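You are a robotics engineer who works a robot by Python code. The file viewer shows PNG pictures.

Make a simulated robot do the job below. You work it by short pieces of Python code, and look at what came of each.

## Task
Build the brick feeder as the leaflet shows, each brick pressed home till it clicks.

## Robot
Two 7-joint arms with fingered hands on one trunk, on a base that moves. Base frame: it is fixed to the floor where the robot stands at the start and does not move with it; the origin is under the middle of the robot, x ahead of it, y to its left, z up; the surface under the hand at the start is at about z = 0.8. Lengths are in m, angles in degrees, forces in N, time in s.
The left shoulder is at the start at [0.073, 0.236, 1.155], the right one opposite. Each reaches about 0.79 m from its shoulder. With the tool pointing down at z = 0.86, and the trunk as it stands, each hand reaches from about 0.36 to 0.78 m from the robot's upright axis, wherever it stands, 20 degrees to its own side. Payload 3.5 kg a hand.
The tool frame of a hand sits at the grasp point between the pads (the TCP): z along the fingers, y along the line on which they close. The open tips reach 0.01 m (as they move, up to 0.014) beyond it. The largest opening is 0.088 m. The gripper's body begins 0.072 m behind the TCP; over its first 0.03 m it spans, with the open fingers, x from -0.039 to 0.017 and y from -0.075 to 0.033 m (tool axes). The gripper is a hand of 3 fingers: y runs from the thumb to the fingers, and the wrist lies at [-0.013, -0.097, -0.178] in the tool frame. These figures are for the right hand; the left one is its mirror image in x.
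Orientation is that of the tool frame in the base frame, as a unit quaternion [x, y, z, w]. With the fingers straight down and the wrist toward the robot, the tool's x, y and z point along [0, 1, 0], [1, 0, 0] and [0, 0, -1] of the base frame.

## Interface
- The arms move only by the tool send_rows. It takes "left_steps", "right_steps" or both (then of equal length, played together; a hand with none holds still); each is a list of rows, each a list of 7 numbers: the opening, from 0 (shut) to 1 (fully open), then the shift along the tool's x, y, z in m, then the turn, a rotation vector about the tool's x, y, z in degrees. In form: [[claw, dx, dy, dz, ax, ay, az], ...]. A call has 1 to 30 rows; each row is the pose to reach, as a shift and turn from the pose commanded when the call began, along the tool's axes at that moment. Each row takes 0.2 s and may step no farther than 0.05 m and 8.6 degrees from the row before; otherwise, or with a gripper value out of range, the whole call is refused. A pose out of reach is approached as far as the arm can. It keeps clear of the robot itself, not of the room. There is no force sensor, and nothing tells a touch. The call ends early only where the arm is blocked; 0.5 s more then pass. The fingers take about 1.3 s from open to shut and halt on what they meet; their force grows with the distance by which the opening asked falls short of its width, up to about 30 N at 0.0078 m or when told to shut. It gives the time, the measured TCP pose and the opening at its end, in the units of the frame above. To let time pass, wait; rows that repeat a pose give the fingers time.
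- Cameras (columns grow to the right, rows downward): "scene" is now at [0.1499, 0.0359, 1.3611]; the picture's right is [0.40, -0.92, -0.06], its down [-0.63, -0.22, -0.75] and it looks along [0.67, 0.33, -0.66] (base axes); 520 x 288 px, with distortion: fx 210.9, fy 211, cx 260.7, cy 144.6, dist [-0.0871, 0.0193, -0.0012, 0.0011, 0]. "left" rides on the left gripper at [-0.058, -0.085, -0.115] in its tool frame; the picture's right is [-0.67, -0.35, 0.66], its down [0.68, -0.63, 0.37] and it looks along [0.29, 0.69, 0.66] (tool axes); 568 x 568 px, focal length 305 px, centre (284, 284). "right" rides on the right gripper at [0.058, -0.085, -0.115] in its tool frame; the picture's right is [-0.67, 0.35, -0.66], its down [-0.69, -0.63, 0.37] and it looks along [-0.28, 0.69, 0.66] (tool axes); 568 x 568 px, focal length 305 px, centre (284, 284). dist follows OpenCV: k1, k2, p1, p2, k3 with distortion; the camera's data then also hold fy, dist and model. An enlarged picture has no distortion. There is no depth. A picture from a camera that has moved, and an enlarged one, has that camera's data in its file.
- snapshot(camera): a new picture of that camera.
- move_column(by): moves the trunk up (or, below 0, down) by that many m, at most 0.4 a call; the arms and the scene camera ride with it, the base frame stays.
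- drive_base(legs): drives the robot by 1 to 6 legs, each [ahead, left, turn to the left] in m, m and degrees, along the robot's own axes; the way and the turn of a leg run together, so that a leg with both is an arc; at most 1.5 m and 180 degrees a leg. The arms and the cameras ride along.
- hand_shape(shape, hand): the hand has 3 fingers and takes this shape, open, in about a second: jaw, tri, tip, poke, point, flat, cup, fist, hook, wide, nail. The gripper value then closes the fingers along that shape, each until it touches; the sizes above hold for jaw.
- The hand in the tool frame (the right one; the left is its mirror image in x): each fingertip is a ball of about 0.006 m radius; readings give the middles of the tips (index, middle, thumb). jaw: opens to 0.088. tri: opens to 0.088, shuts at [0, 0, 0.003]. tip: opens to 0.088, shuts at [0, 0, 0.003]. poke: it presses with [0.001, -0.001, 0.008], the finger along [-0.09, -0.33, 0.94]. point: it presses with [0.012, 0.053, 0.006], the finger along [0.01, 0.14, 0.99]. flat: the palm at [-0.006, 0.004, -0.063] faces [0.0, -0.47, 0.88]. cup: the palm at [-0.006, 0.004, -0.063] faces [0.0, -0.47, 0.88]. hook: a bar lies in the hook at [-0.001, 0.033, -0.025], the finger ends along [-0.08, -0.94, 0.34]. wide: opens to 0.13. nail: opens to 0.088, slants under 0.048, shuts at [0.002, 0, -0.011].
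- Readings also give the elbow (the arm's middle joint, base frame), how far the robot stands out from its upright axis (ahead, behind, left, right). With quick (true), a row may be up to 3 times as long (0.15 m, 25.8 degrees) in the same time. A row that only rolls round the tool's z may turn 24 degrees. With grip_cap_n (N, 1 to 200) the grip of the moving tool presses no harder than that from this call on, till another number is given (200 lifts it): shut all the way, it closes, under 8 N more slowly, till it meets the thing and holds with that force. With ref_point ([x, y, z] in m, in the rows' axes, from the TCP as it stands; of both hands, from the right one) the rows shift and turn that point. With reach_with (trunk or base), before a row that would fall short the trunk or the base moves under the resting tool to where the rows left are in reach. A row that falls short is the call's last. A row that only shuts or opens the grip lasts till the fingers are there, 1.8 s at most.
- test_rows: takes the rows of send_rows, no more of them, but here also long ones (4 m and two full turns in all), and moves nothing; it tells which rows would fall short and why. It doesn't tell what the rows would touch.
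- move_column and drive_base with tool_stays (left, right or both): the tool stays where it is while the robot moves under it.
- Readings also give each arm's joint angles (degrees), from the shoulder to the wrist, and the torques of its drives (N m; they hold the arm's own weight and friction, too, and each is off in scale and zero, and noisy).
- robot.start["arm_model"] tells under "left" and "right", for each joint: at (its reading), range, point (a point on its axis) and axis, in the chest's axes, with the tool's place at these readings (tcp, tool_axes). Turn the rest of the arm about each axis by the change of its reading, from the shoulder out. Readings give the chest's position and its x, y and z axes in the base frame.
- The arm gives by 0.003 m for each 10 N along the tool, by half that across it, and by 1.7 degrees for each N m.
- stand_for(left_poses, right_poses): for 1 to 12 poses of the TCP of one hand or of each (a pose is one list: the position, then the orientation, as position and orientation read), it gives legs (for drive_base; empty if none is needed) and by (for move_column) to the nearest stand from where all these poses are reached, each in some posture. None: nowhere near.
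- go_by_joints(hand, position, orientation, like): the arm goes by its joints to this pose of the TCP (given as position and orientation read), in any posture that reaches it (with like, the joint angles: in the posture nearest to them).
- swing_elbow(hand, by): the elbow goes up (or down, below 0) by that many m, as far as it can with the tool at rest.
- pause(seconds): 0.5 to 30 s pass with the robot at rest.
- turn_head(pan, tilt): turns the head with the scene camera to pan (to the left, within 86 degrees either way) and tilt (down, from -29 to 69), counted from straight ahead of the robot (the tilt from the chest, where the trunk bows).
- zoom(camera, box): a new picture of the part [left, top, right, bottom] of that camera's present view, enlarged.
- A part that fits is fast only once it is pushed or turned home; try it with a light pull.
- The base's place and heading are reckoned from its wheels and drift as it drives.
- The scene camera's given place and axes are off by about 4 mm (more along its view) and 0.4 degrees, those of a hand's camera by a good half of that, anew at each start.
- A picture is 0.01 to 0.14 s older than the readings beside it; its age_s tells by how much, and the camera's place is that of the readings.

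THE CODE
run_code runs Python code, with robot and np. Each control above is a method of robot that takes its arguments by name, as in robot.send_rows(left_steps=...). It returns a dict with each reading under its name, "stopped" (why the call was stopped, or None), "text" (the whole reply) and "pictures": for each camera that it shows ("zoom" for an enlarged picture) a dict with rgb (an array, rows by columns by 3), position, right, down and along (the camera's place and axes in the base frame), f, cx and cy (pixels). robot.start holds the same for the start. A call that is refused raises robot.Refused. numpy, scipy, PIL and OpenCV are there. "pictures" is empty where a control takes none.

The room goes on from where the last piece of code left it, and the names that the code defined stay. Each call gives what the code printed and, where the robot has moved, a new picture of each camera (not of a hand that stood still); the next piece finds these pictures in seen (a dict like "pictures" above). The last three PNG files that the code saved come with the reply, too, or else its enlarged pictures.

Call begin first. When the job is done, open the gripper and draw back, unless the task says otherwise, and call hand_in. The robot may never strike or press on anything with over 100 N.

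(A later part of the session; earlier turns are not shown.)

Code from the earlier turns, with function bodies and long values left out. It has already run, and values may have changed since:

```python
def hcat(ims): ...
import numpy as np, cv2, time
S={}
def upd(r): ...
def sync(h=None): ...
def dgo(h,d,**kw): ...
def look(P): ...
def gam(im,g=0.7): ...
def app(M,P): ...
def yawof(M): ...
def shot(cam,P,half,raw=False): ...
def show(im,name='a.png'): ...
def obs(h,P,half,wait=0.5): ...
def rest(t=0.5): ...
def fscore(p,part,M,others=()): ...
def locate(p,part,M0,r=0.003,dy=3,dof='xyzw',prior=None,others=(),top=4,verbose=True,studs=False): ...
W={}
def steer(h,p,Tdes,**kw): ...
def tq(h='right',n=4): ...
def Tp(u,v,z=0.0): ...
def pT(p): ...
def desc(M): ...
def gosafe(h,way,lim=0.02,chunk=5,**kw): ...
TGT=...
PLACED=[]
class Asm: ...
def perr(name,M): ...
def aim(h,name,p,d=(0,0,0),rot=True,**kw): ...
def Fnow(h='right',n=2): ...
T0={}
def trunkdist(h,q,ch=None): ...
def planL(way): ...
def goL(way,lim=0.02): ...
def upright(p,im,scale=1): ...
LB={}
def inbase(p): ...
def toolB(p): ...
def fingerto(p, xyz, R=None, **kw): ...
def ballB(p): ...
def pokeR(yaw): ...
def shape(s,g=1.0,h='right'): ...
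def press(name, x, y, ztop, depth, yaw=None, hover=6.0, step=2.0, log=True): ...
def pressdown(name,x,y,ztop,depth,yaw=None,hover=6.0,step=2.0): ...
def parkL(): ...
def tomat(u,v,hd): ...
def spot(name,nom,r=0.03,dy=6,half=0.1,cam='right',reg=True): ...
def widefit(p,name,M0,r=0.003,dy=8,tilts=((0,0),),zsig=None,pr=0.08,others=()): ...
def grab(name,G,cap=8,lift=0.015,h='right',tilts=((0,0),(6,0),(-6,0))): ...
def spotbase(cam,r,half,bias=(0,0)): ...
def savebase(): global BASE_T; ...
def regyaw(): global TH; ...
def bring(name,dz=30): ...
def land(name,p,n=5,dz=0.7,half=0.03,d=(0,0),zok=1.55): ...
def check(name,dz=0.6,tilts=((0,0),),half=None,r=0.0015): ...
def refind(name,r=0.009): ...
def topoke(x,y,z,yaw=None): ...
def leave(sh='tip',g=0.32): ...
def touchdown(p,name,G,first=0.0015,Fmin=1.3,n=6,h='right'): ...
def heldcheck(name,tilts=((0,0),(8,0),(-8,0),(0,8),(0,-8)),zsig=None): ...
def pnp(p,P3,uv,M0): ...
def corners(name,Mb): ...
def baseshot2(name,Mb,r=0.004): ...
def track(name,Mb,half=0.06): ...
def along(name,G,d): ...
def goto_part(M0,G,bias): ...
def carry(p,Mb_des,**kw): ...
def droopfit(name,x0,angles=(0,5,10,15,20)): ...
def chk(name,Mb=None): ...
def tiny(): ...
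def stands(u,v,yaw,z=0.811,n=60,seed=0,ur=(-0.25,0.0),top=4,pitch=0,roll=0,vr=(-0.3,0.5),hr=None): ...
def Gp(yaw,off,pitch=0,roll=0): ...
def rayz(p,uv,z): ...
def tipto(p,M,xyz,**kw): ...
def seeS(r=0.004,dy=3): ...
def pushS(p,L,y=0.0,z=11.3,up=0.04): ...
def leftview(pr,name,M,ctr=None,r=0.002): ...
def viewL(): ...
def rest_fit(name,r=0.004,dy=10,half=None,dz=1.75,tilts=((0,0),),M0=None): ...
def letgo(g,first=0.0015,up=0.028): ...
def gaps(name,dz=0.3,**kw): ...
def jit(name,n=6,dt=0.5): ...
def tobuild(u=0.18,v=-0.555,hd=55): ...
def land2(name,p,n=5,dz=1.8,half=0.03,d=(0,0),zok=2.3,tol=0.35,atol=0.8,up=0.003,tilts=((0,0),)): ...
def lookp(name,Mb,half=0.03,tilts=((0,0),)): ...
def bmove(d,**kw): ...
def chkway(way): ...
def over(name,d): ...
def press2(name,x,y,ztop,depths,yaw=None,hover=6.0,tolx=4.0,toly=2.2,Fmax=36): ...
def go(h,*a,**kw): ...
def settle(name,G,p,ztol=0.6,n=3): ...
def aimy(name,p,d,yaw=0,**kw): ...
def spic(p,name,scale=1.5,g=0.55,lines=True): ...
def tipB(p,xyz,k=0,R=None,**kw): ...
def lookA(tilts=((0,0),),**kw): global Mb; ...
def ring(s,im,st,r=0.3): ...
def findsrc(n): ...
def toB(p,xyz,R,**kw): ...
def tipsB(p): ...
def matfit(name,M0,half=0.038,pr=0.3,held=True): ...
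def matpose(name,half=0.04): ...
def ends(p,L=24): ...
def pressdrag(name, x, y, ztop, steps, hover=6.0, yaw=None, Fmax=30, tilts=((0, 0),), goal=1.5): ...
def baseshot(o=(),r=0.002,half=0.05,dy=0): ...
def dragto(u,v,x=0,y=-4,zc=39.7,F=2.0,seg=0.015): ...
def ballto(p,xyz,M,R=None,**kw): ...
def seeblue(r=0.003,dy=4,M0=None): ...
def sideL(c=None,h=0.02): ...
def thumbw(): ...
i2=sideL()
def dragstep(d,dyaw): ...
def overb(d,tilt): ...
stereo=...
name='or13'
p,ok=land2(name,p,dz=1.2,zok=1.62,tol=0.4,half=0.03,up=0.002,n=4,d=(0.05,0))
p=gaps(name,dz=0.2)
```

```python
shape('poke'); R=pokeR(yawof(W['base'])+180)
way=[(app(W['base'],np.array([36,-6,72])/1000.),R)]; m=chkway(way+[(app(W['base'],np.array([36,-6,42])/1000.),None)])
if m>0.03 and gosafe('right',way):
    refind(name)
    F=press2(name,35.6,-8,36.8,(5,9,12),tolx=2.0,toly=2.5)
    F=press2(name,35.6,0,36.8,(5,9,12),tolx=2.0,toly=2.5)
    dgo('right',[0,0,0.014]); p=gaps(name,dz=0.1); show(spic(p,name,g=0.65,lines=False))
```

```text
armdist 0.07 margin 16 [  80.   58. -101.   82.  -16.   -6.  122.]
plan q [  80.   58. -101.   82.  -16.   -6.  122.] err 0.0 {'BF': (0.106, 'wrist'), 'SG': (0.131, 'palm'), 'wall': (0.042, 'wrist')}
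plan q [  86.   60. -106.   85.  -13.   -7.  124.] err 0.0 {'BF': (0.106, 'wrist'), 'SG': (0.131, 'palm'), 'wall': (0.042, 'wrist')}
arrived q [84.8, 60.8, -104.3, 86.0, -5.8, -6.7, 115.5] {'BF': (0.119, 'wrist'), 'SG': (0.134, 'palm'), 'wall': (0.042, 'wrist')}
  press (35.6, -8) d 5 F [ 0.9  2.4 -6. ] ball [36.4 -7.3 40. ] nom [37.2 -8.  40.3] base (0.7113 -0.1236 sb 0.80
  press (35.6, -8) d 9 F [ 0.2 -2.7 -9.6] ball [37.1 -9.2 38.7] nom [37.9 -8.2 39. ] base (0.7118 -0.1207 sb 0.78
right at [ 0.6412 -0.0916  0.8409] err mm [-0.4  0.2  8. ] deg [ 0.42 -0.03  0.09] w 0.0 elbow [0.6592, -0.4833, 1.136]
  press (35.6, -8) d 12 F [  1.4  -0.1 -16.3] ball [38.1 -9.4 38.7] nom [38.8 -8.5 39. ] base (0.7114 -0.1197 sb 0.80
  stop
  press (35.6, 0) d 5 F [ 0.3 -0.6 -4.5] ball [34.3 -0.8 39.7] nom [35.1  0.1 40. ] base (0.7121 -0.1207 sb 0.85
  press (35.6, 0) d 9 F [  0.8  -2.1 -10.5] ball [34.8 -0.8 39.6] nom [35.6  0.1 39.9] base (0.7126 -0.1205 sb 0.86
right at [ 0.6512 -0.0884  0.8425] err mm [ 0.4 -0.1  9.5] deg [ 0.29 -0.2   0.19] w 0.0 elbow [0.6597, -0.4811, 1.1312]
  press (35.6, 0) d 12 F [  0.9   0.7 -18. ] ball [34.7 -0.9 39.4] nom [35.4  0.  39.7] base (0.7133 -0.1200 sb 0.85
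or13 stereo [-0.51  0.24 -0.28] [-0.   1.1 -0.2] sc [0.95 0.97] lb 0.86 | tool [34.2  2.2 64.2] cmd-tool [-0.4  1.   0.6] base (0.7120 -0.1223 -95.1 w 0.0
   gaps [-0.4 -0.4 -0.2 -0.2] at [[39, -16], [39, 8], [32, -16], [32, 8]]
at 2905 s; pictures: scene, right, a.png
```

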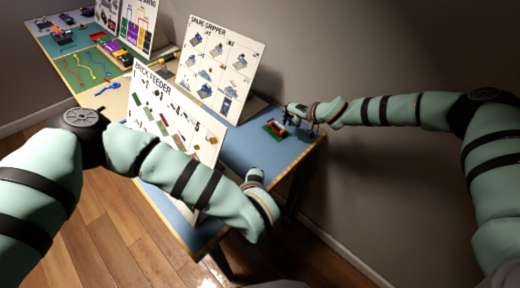

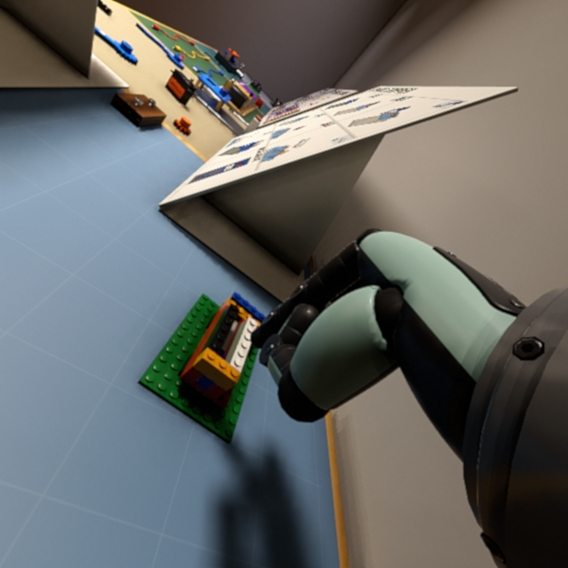

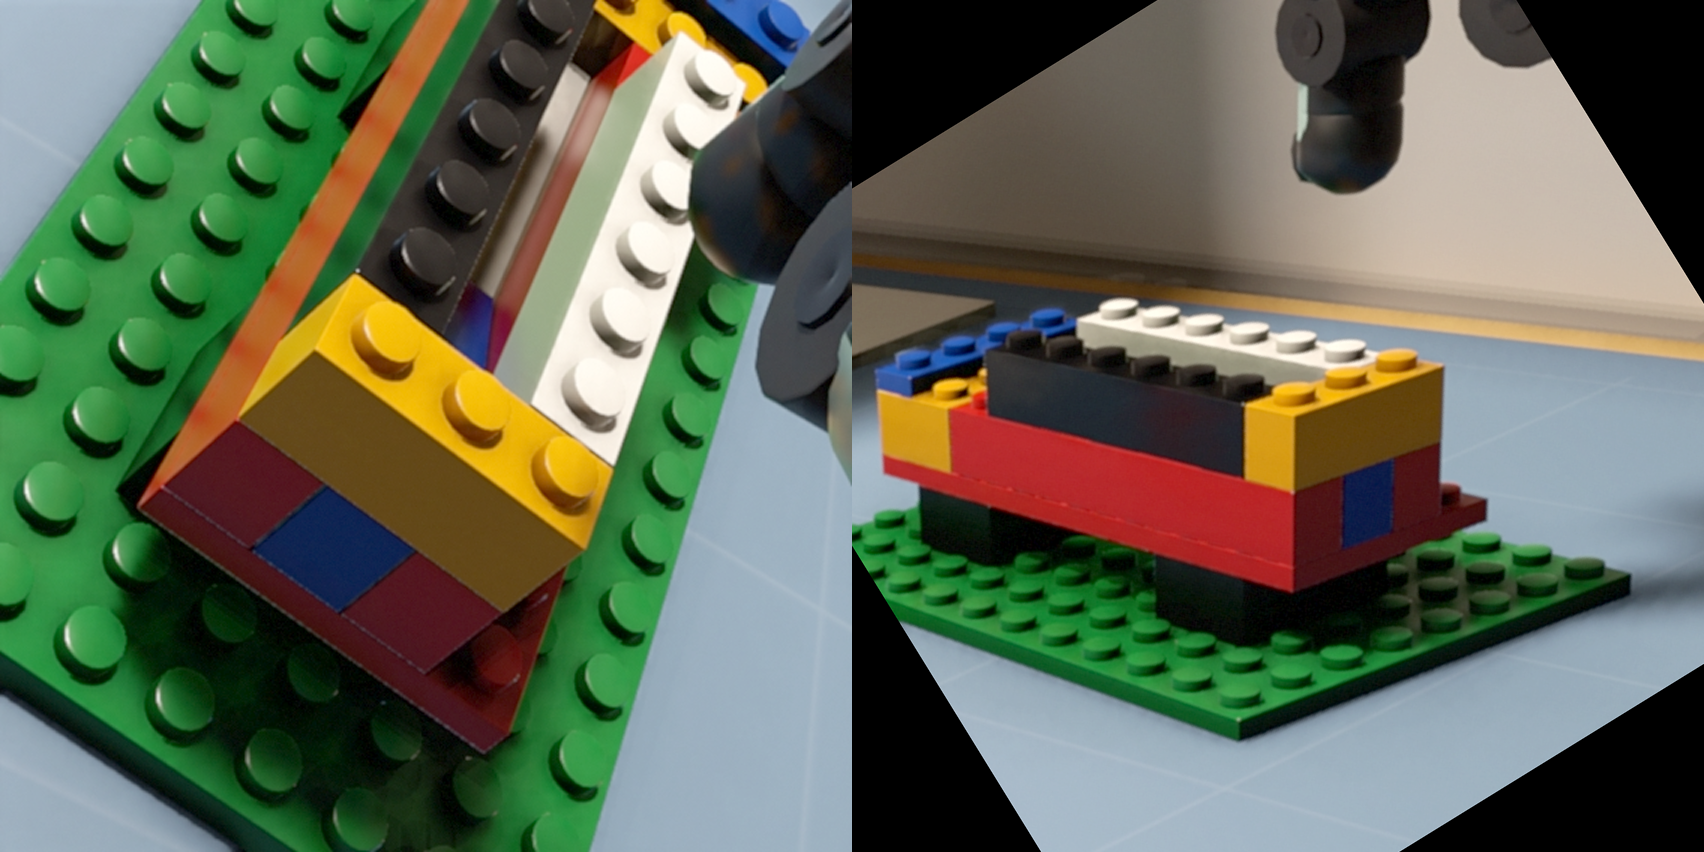

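```python
PLACED.append('or13'); ASM=Asm(); savebase()
dgo('right',[0,0,0.02],step=0.01); shape('tip'); go('right',g=0.38,hold=1,grip_cap_n=4)
G=Gp(0,(0,-0.0015,0.0106),-1.0,6); Td=W['base']@TGT[name]@G
way=[(Td[:3,3]+[0,0,0.035],Td[:3,:3])]; m=chkway(way+[(Td[:3,3],None)])
if m>0.03 and gosafe('right',way):
    for dz in (0.016,0.0):
        p=baseshot(); Td=p['B']@TGT[name]@G; Td[2,3]+=dz; steer('right',p,Td,step=0.006)
    p=baseshot(); print(tipsB(p))
    cB=app(W['base'],np.array([25,-10,14])/1000.); show(sideL(cB,0.05))
```

```text
BASE_T [  0.712   -0.1223 -95.0741]
armdist 0.068 margin 19 [  96.   32. -116.   67.   93.  -79.  153.]
plan q [  96.   32. -116.   67.   93.  -79.  153.] err 0.0 {'SG': (0.099, 'cam'), 'wall': (0.059, 'wrist'), 'BF': (0.108, 'wrist')}
plan q [ 100.   35. -115.   71.   96.  -82.  153.] err 0.0 {'SG': (0.109, 'cam'), 'wall': (0.059, 'wrist'), 'BF': (0.108, 'wrist')}
arrived q [102.7, 34.1, -119.2, 72.3, 97.8, -78.9, 153.2] {'SG': (0.113, 'cam'), 'wall': (0.071, 'palm'), 'BF': (0.106, 'wrist')}
[[37.8, 18.3, 32.3], [37.6, -27.4, 31.9]]
at 2918 s; pictures: scene, right, a.png
```

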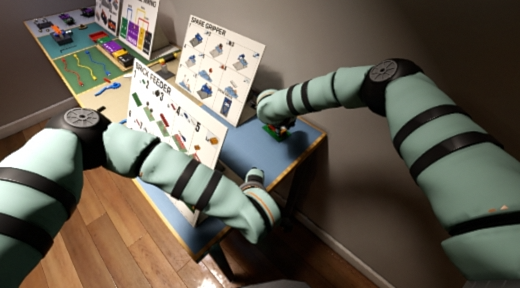

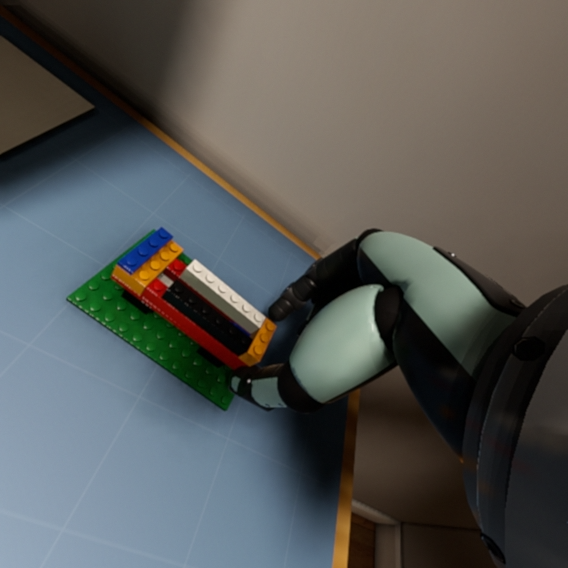

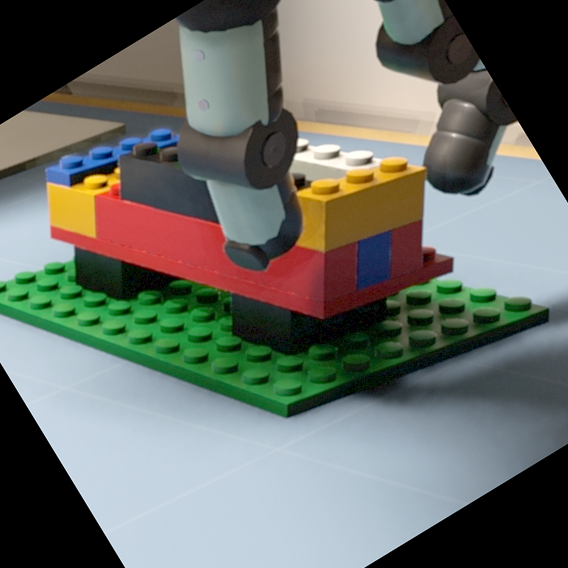

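```python
go('right',g=0.0,hold=2,grip_cap_n=3.5); i0=sideL(cB,0.05); z0=S['right_position'][2]
dgo('right',[0,0,0.004],step=0.001); rest(1.0); i1=sideL(cB,0.05); print(S['right_position'][2]-z0,S['right_grip_width'])
dgo('right',[0,0,-0.0042],step=0.001); rest(0.3); i2=sideL(cB,0.05)
show(hcat([i0,i1,i2]))
```

```text
0.0042999999999999705 0.0181
Traceback (most recent call last):
  File "code327", line 3, in <module>
    dgo('right',[0,0,-0.0042],step=0.001); rest(0.3); i2=sideL(cB,0.05)
                                           ~~~~^^^^^
Refused: 0.3 is not a number from 0.5 to 30
at 2923 s; pictures: scene, right, 5663_zoom.png, 5667_zoom.png
```

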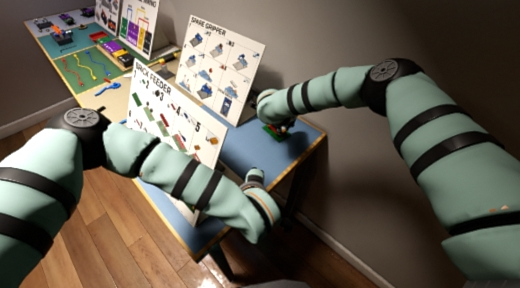

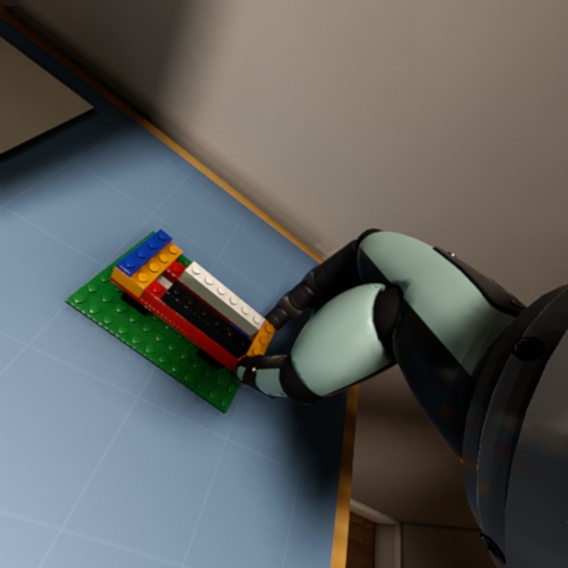

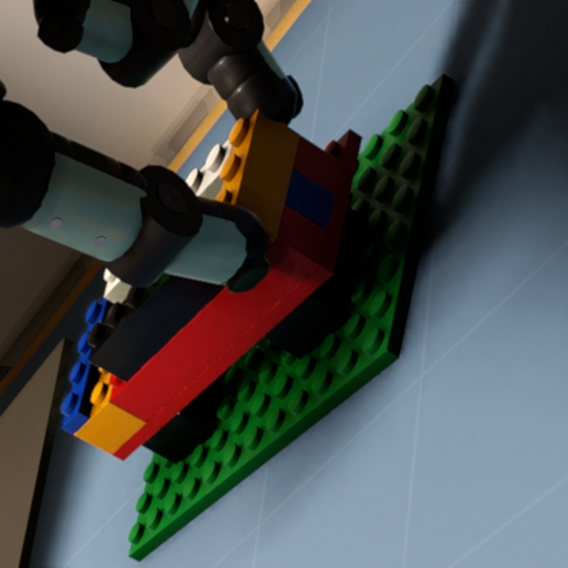

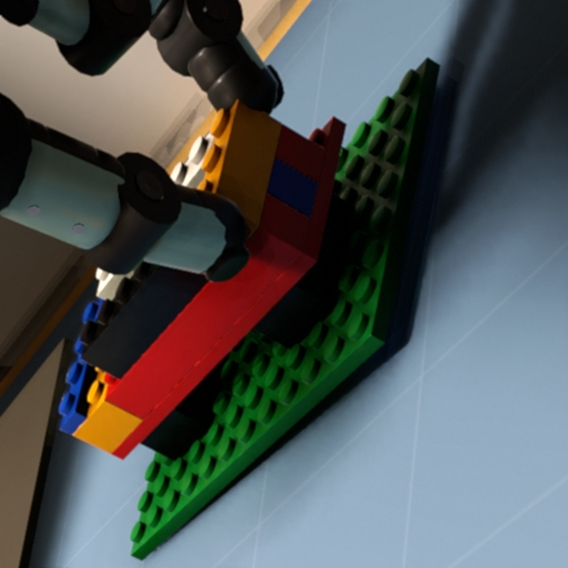

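```python
go('right',g=0.38,hold=3); rest(0.5)
dgo('right',[0,0,0.006],step=0.003); dgo('right',[0,0,0.04],step=0.01)
shape('poke'); R=pokeR(yawof(W['base'])+180)
way=[(app(W['base'],np.array([22,10,75])/1000.),R)]; m=chkway(way)
if m>0.03 and gosafe('right',way):
    p=baseshot(); print(desc(W['base']))
    for n in ['or13','blk16','wh16','blue','or24','redB']:
        try: p=gaps(n,dz=0.0)
        except Exception as e: print(n,'ERR',e)
    Bl=LB['last']['B']
    a=shot('left',app(Bl,np.array([0,-8,16])/1000.),0.045); b=shot('right',app(W['base'],np.array([0,-4,20])/1000.),0.055)
    show(hcat([cv2.resize(upright(a,gam(a['rgb'],0.55)),None,fx=1.7,fy=1.7,interpolation=cv2.INTER_CUBIC),cv2.resize(gam(b['rgb'],0.55),None,fx=1.7,fy=1.7,interpolation=cv2.INTER_CUBIC)]))
```

```text
armdist 0.079 margin 24 [  84.   57. -104.   77.   -2.   -0.  108.]
plan q [  84.   57. -104.   77.   -2.   -0.  108.] err 0.0 {'BF': (0.111, 'wrist'), 'SG': (0.119, 'palm'), 'wall': (0.023, 'wrist')}
plan q [  84.   57. -104.   77.   -2.   -0.  108.] err 0.0 {'BF': (0.111, 'wrist'), 'SG': (0.119, 'palm'), 'wall': (0.023, 'wrist')}
arrived q [84.9, 58.1, -104.0, 78.7, -2.1, -0.9, 109.4] {'BF': (0.125, 'wrist'), 'SG': (0.122, 'palm'), 'wall': (0.024, 'wrist')}
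T(0.7120 -0.1230 0.8006) yawT -95.42 pitch 0.00 roll 0.00
or13 stereo [-0.42  0.09 -0.17] [0.  1.7 0.2] sc [0.96 0.98] lb 0.87 | tool [21.8  9.5 75.4] cmd-tool [-0.4  1.6 -0.5] base (0.7119 -0.1231 -95.4 w 0.0002
   gaps [-0.3 -0.3 -0.1 -0.1] at [[40, -16], [39, 8], [32, -16], [32, 8]]
blk16 stereo [0.26 0.15 0.29] [ 0.5  0.2 -0.1] sc [0.89 0.88] lb 0.87 | tool [22.   9.4 75.7] cmd-tool [-0.4  1.6 -0.5] base (0.7120 -0.1229 -95.4 w 0.0002
   gaps [0.3 0.4 0.2 0.3] at [[32, -8], [-16, -8], [32, -16], [-16, -16]]
wh16 stereo [-0.14  0.13 -0.01] [0.7 0.3 0. ] sc [0.93 0.98] lb 0.87 | tool [22.   9.4 75.7] cmd-tool [-0.4  1.6 -0.5] base (0.7120 -0.1229 -95.4 w 0.0002
   gaps [ 0.1 -0.2  0.2 -0.1] at [[-16, 0], [32, 0], [-16, 8], [32, 8]]
blue stereo [ 0.02  0.04 -0.02] [-0.1 -0.5 -0.1] sc [0.96 0.93] lb 0.86 | tool [22.3  9.3 75.9] cmd-tool [-0.4  1.6 -0.5] base (0.7121 -0.1226 -95.3 w 0.0002
   gaps [ 0.   0.   0.  -0.1] at [[-32, -16], [-32, 16], [-40, -16], [-40, 16]]
or24 stereo [-0.31 -0.   -0.02] [-0.4  0.9 -0. ] sc [0.93 0.95] lb 0.87 | tool [22.3  9.3 75.9] cmd-tool [-0.4  1.6 -0.5] base (0.7121 -0.1226 -95.3 w 0.0002
   gaps [ 0.  -0.3  0.2  0. ] at [[-24, -16], [-24, 16], [-40, -16], [-40, 16]]
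redB stereo [ 0.24  1.63 -0.33] [ 1.7 -1.  -2.6] sc [0.79 0.59] lb 0.87 | tool [21.9  9.5 75.6] cmd-tool [-0.4  1.6 -0.5] base (0.7119 -0.1230 -95.4 w 0.0002
   gaps [-1.   0.1 -0.7  0.3] at [[-24, -13], [40, -16], [-23, -5], [40, -8]]
at 2944 s; pictures: scene, right, a.png
```

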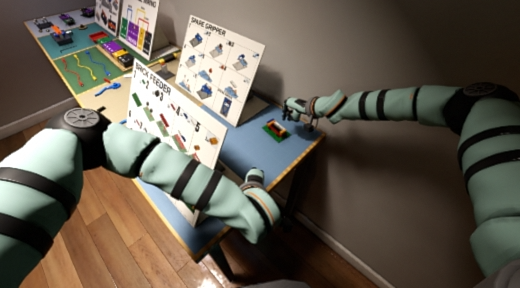

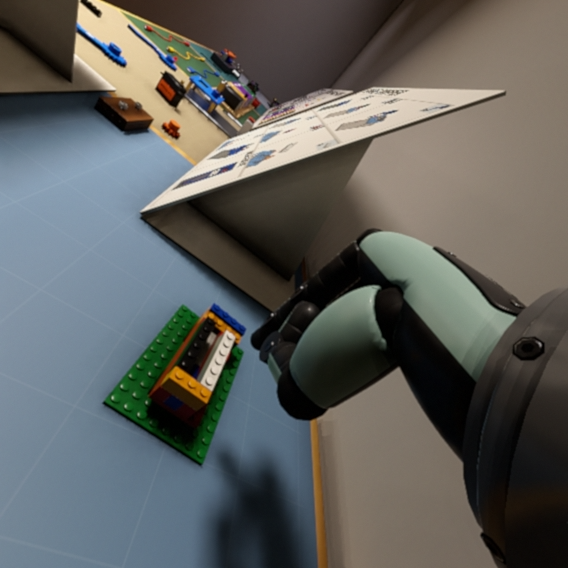

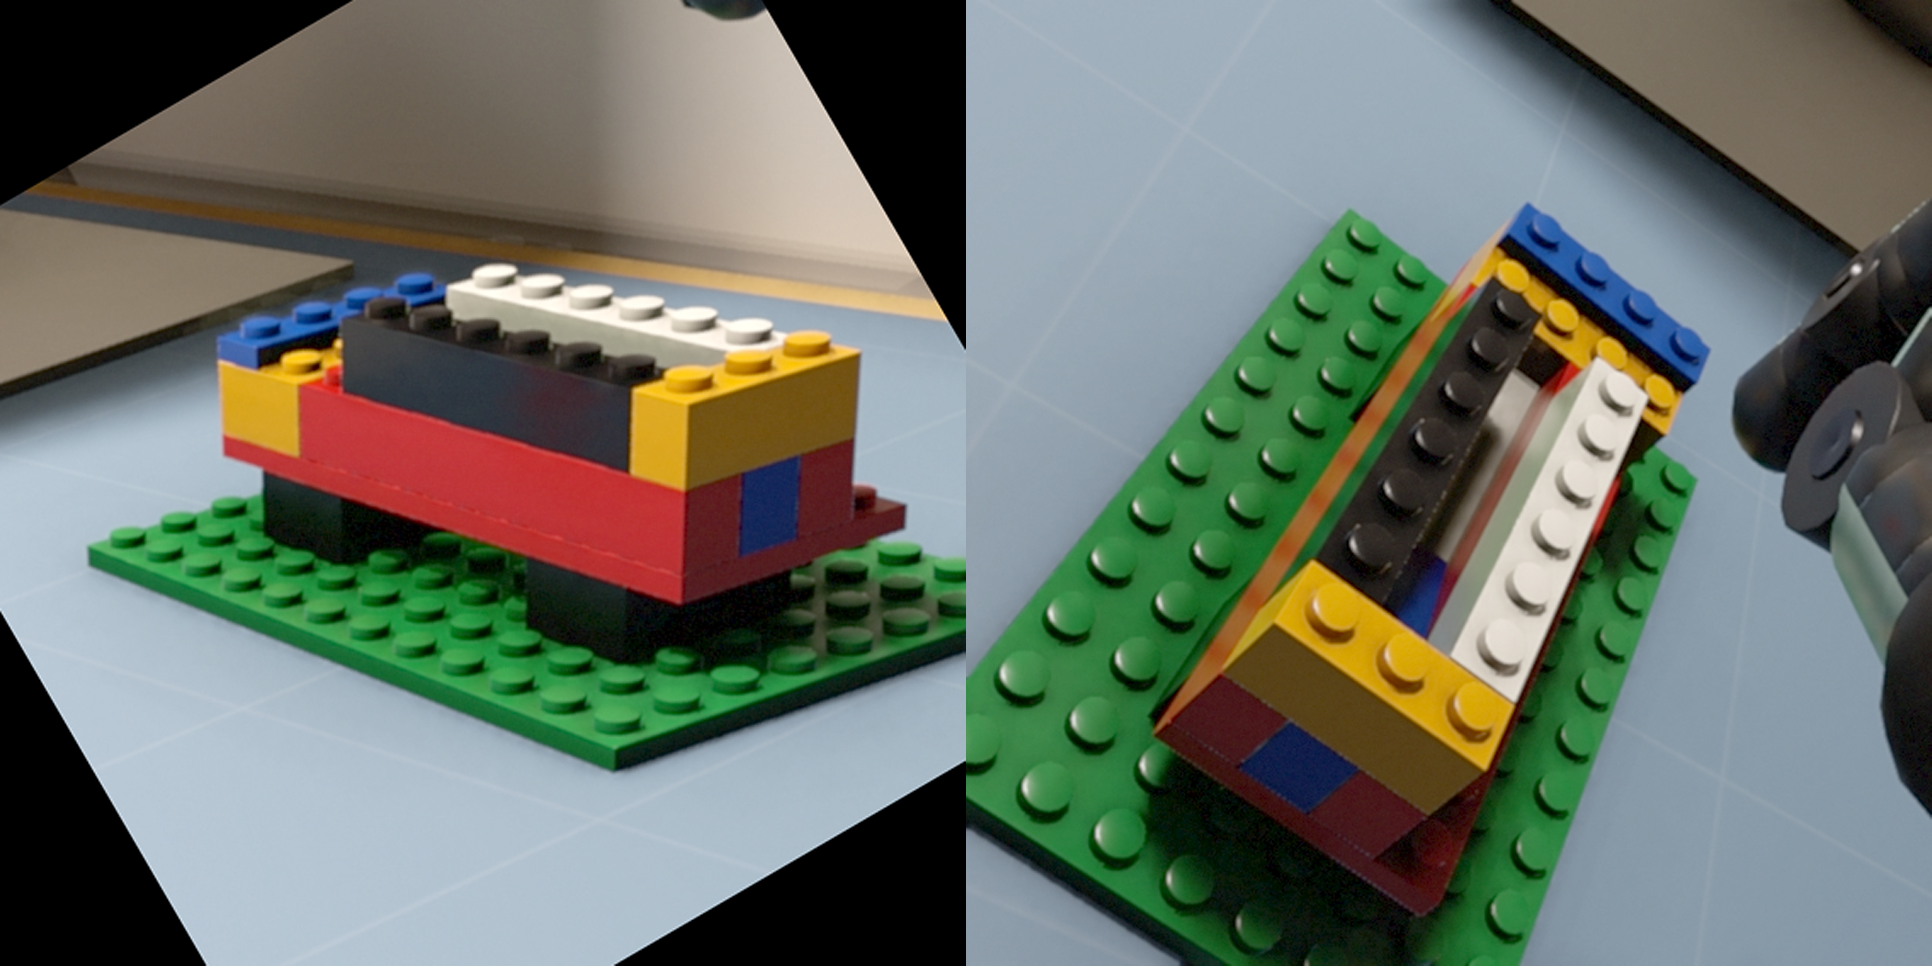

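```python
def crop(cam,c,Bf,hw=0.011,out=620,g=0.5,n=3):
    P=app(Bf,np.array(c)/1000.); qs=[shot(cam,P,0.02) for _ in range(n)]; q=qs[0]
    im=np.mean([x['rgb'].astype(np.float32) for x in qs],0).astype(np.uint8); im=upright(q,gam(im,g)); d=np.linalg.norm(P-q['position']); r=int(hw/d*q['f']); h,w=im.shape[:2]
    return cv2.resize(im[h//2-r:h//2+r,w//2-r:w//2+r],(out,out),interpolation=cv2.INTER_CUBIC)
ims=[crop('left',c,Bl) for c in [(32,-16,30),(-16,-16,29),(-34,-16,24),(28,-16,8),(-20,-16,8),(40,-4,22)]]
show(np.vstack([hcat(ims[:3]),hcat(ims[3:])]))
```

```text
at 2944 s; pictures: a.png
```

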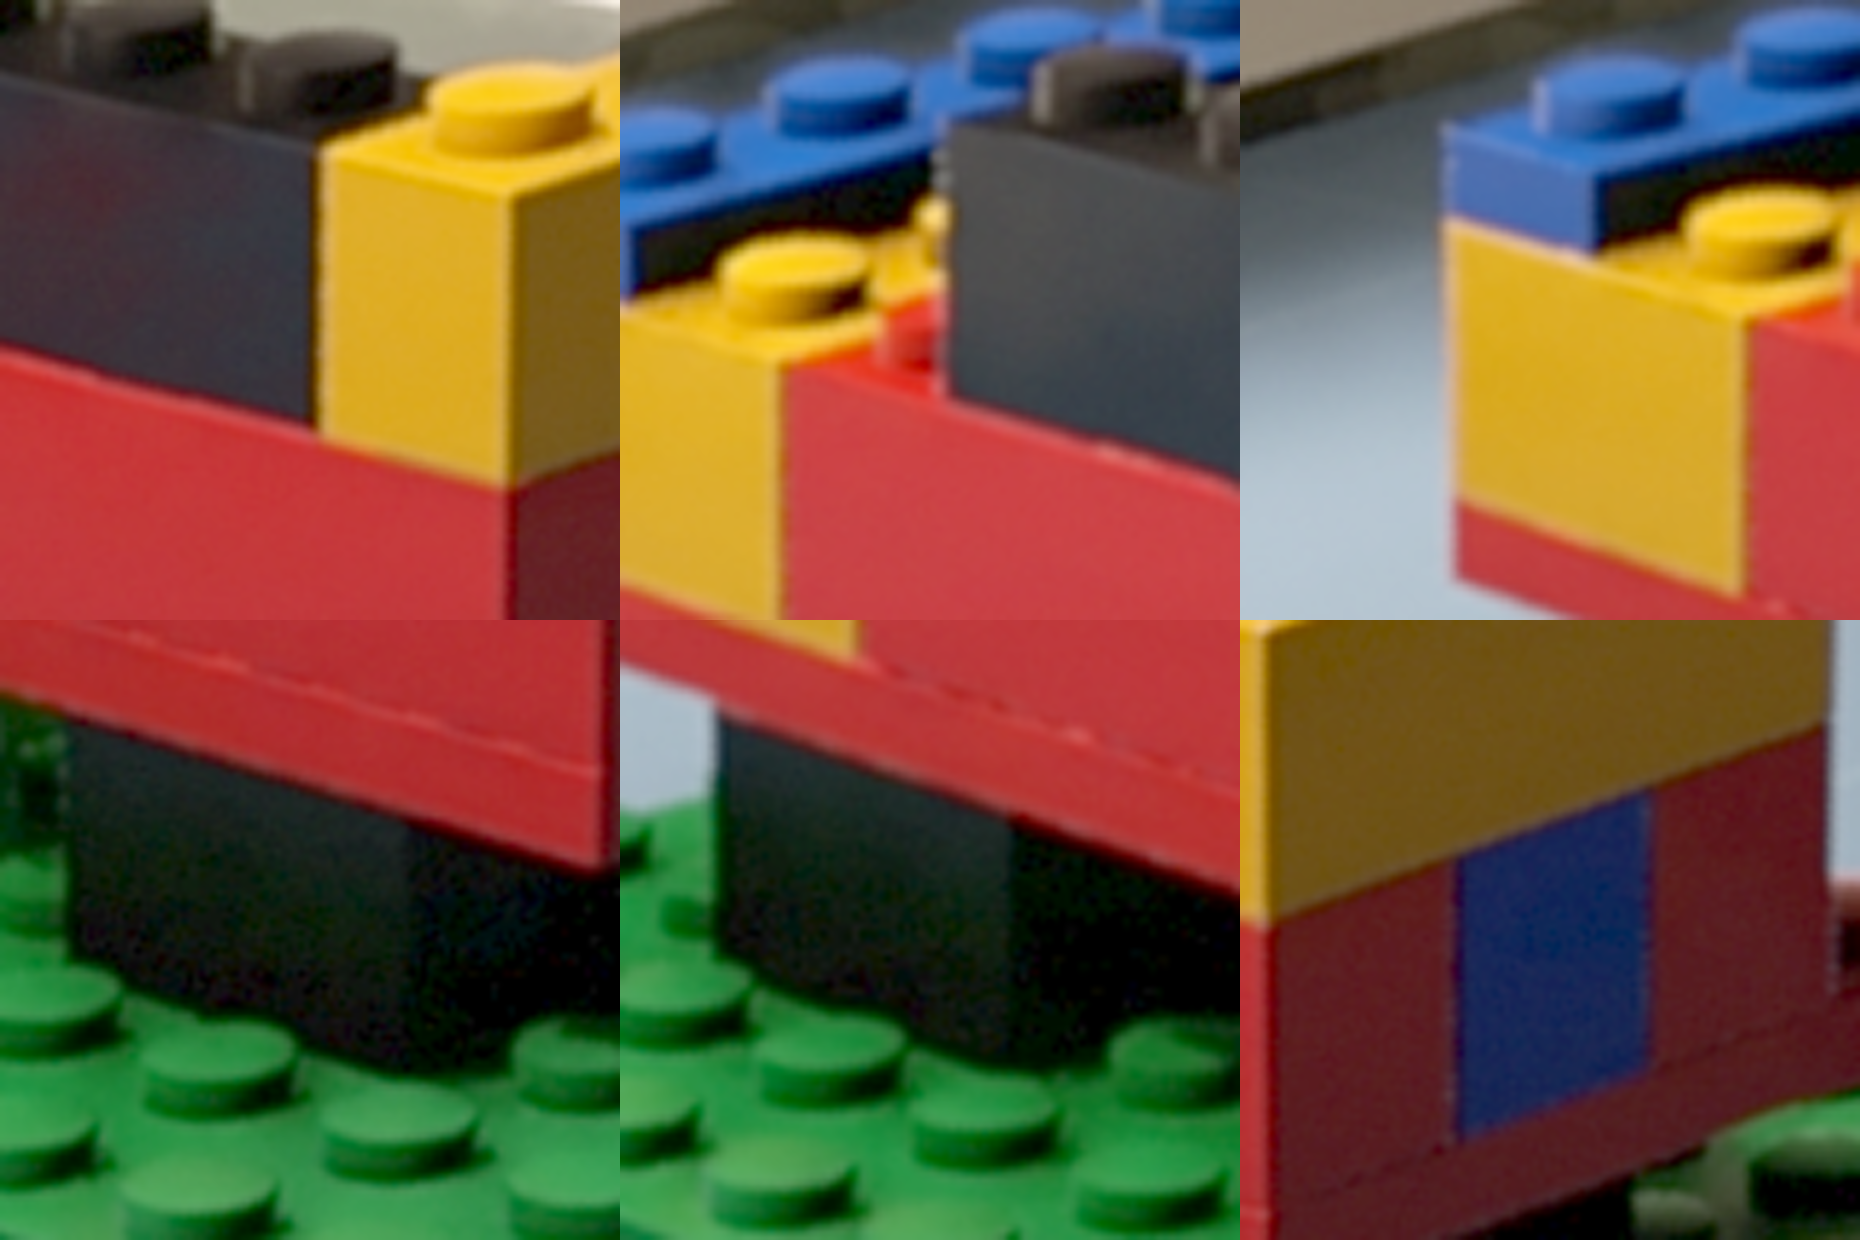

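```python
ok=leave('jaw',1.0); print(ok)
if ok:
    r=upd(robot.hand_shape(shape='jaw',hand='left')); sync()
    go('left',g=1.0,hold=2); go('right',g=1.0,hold=2)
    print(S['left_grip_width'],S['right_grip_width'],np.round(pT(np.array(S['right_position'])),3),np.round(pT(np.array(S['left_position'])),3))
    look(Tp(0.66,-0.12,0.8)); rest(2)
    p=obs('right',W['base'][:3,3]+[0,0,0.015],0.06); M=locate(p,ASM,W['base'],r=0.01,dy=3,top=4); print(fscore(p,ASM,M))
    s=shot('scene',W['base'][:3,3]+[0,0,0.015],0.05)
    show(hcat([gam(p['rgb'],0.6),cv2.resize(gam(s['rgb'],0.6),(1025,568))]))
```

```text
plan q [ 129.   41. -147.   94.   81.  -20.   93.] err 0.0 {'SG': (0.116, 'palm'), 'wall': (0.023, 'wrist'), 'BF': (0.125, 'cam')}
arrived q [130.5, 42.2, -147.0, 95.9, 80.0, -20.3, 94.4] {'SG': (0.121, 'palm'), 'wall': (0.06, 'wrist'), 'BF': (0.124, 'cam')}
ikerr 0.000 leaf 0.091 table 0.096 arm 0.054 trunk -0.003 margin 10 [ 81. 112. -32. 125. 141. -93.  59.]
left arrived [69.5, 110.8, -19.6, 123.8, 141.6, -95.2, 59.7] [0.15  0.375 0.358]
plan q [ 149.   53. -141.  101.  116.  -42.   74.] err 0.0 {'BF': (0.127, 'cam'), 'SG': (0.109, 'fing'), 'wall': (0.115, 'fing')}
arrived q [139.8, 61.3, -125.1, 102.9, 108.9, -56.1, 81.4] {'SG': (0.148, 'fing'), 'wall': (0.128, 'fing')}
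plan q [ 157.   57. -128.  117.  118.  -66.  106.] err 0.0 {'wall': (0.136, 'fing')}
True
0.0871 0.0873 [ 0.548 -0.255  1.161] [ 0.147 -0.095  1.222]
asm T(0.7105 -0.1210 0.8008) yawT -95.61 pitch 0.00 roll 0.00 {'n': 2638, 'inl': 2389, 'rms': 0.66, 'sig': array([0.14, 0.09, 0.26, 0.06])} [0.88, 0.88, 0.88, 0.88]
0.8819205598687108
at 2971 s; pictures: scene, right, left, a.png
```

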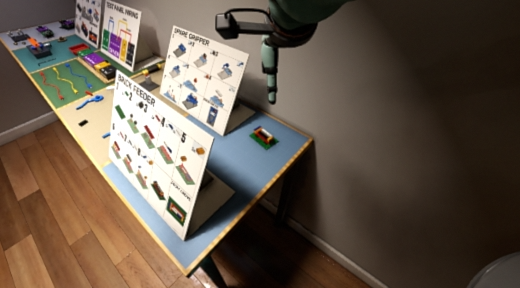

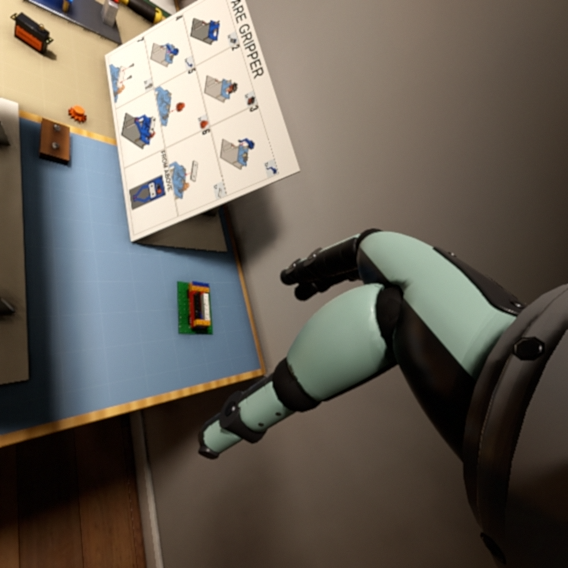

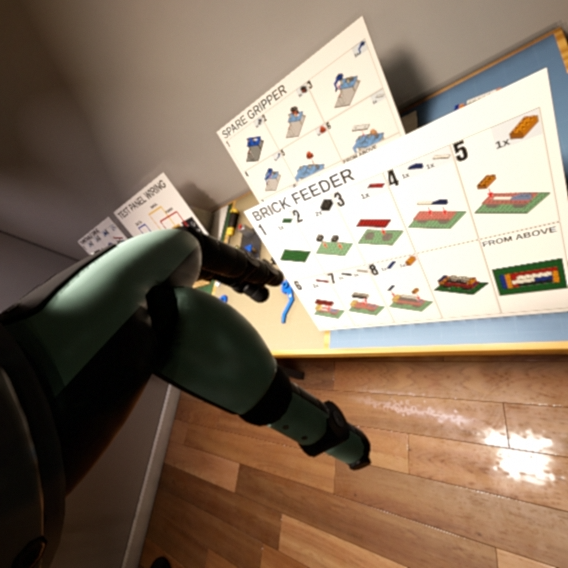

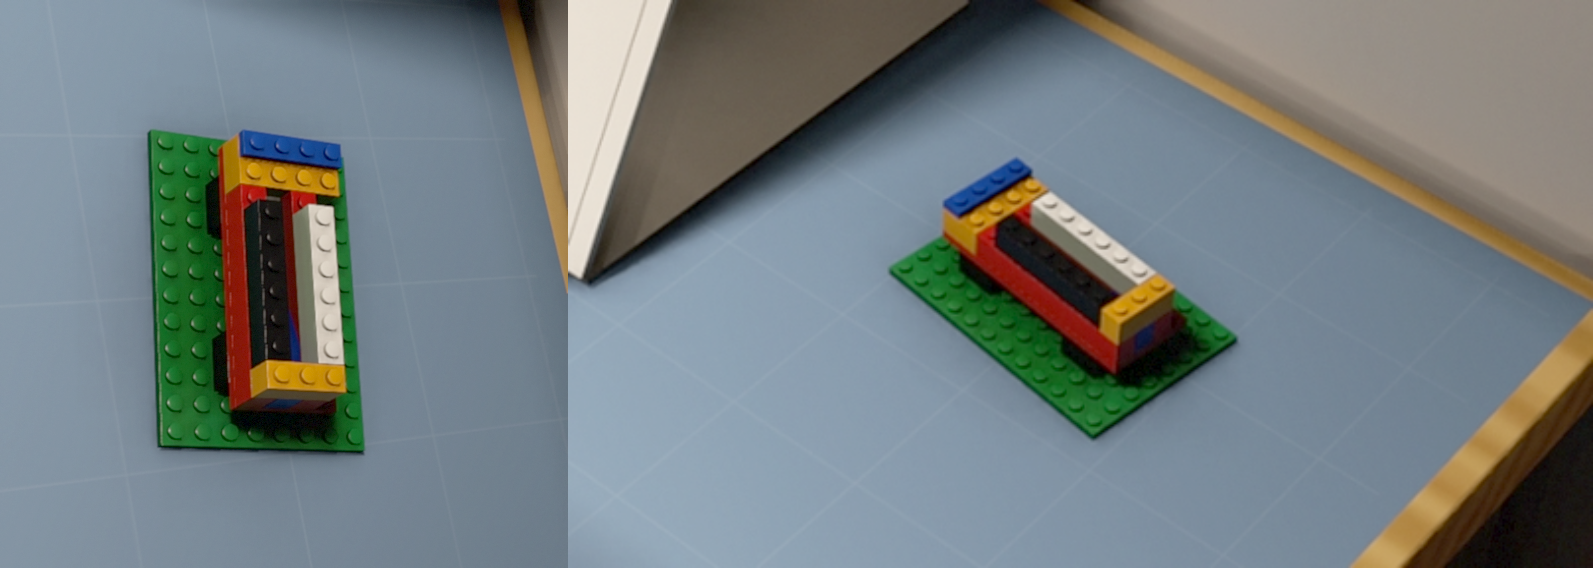

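Request:
hand_in()

```text
Handed in.
```

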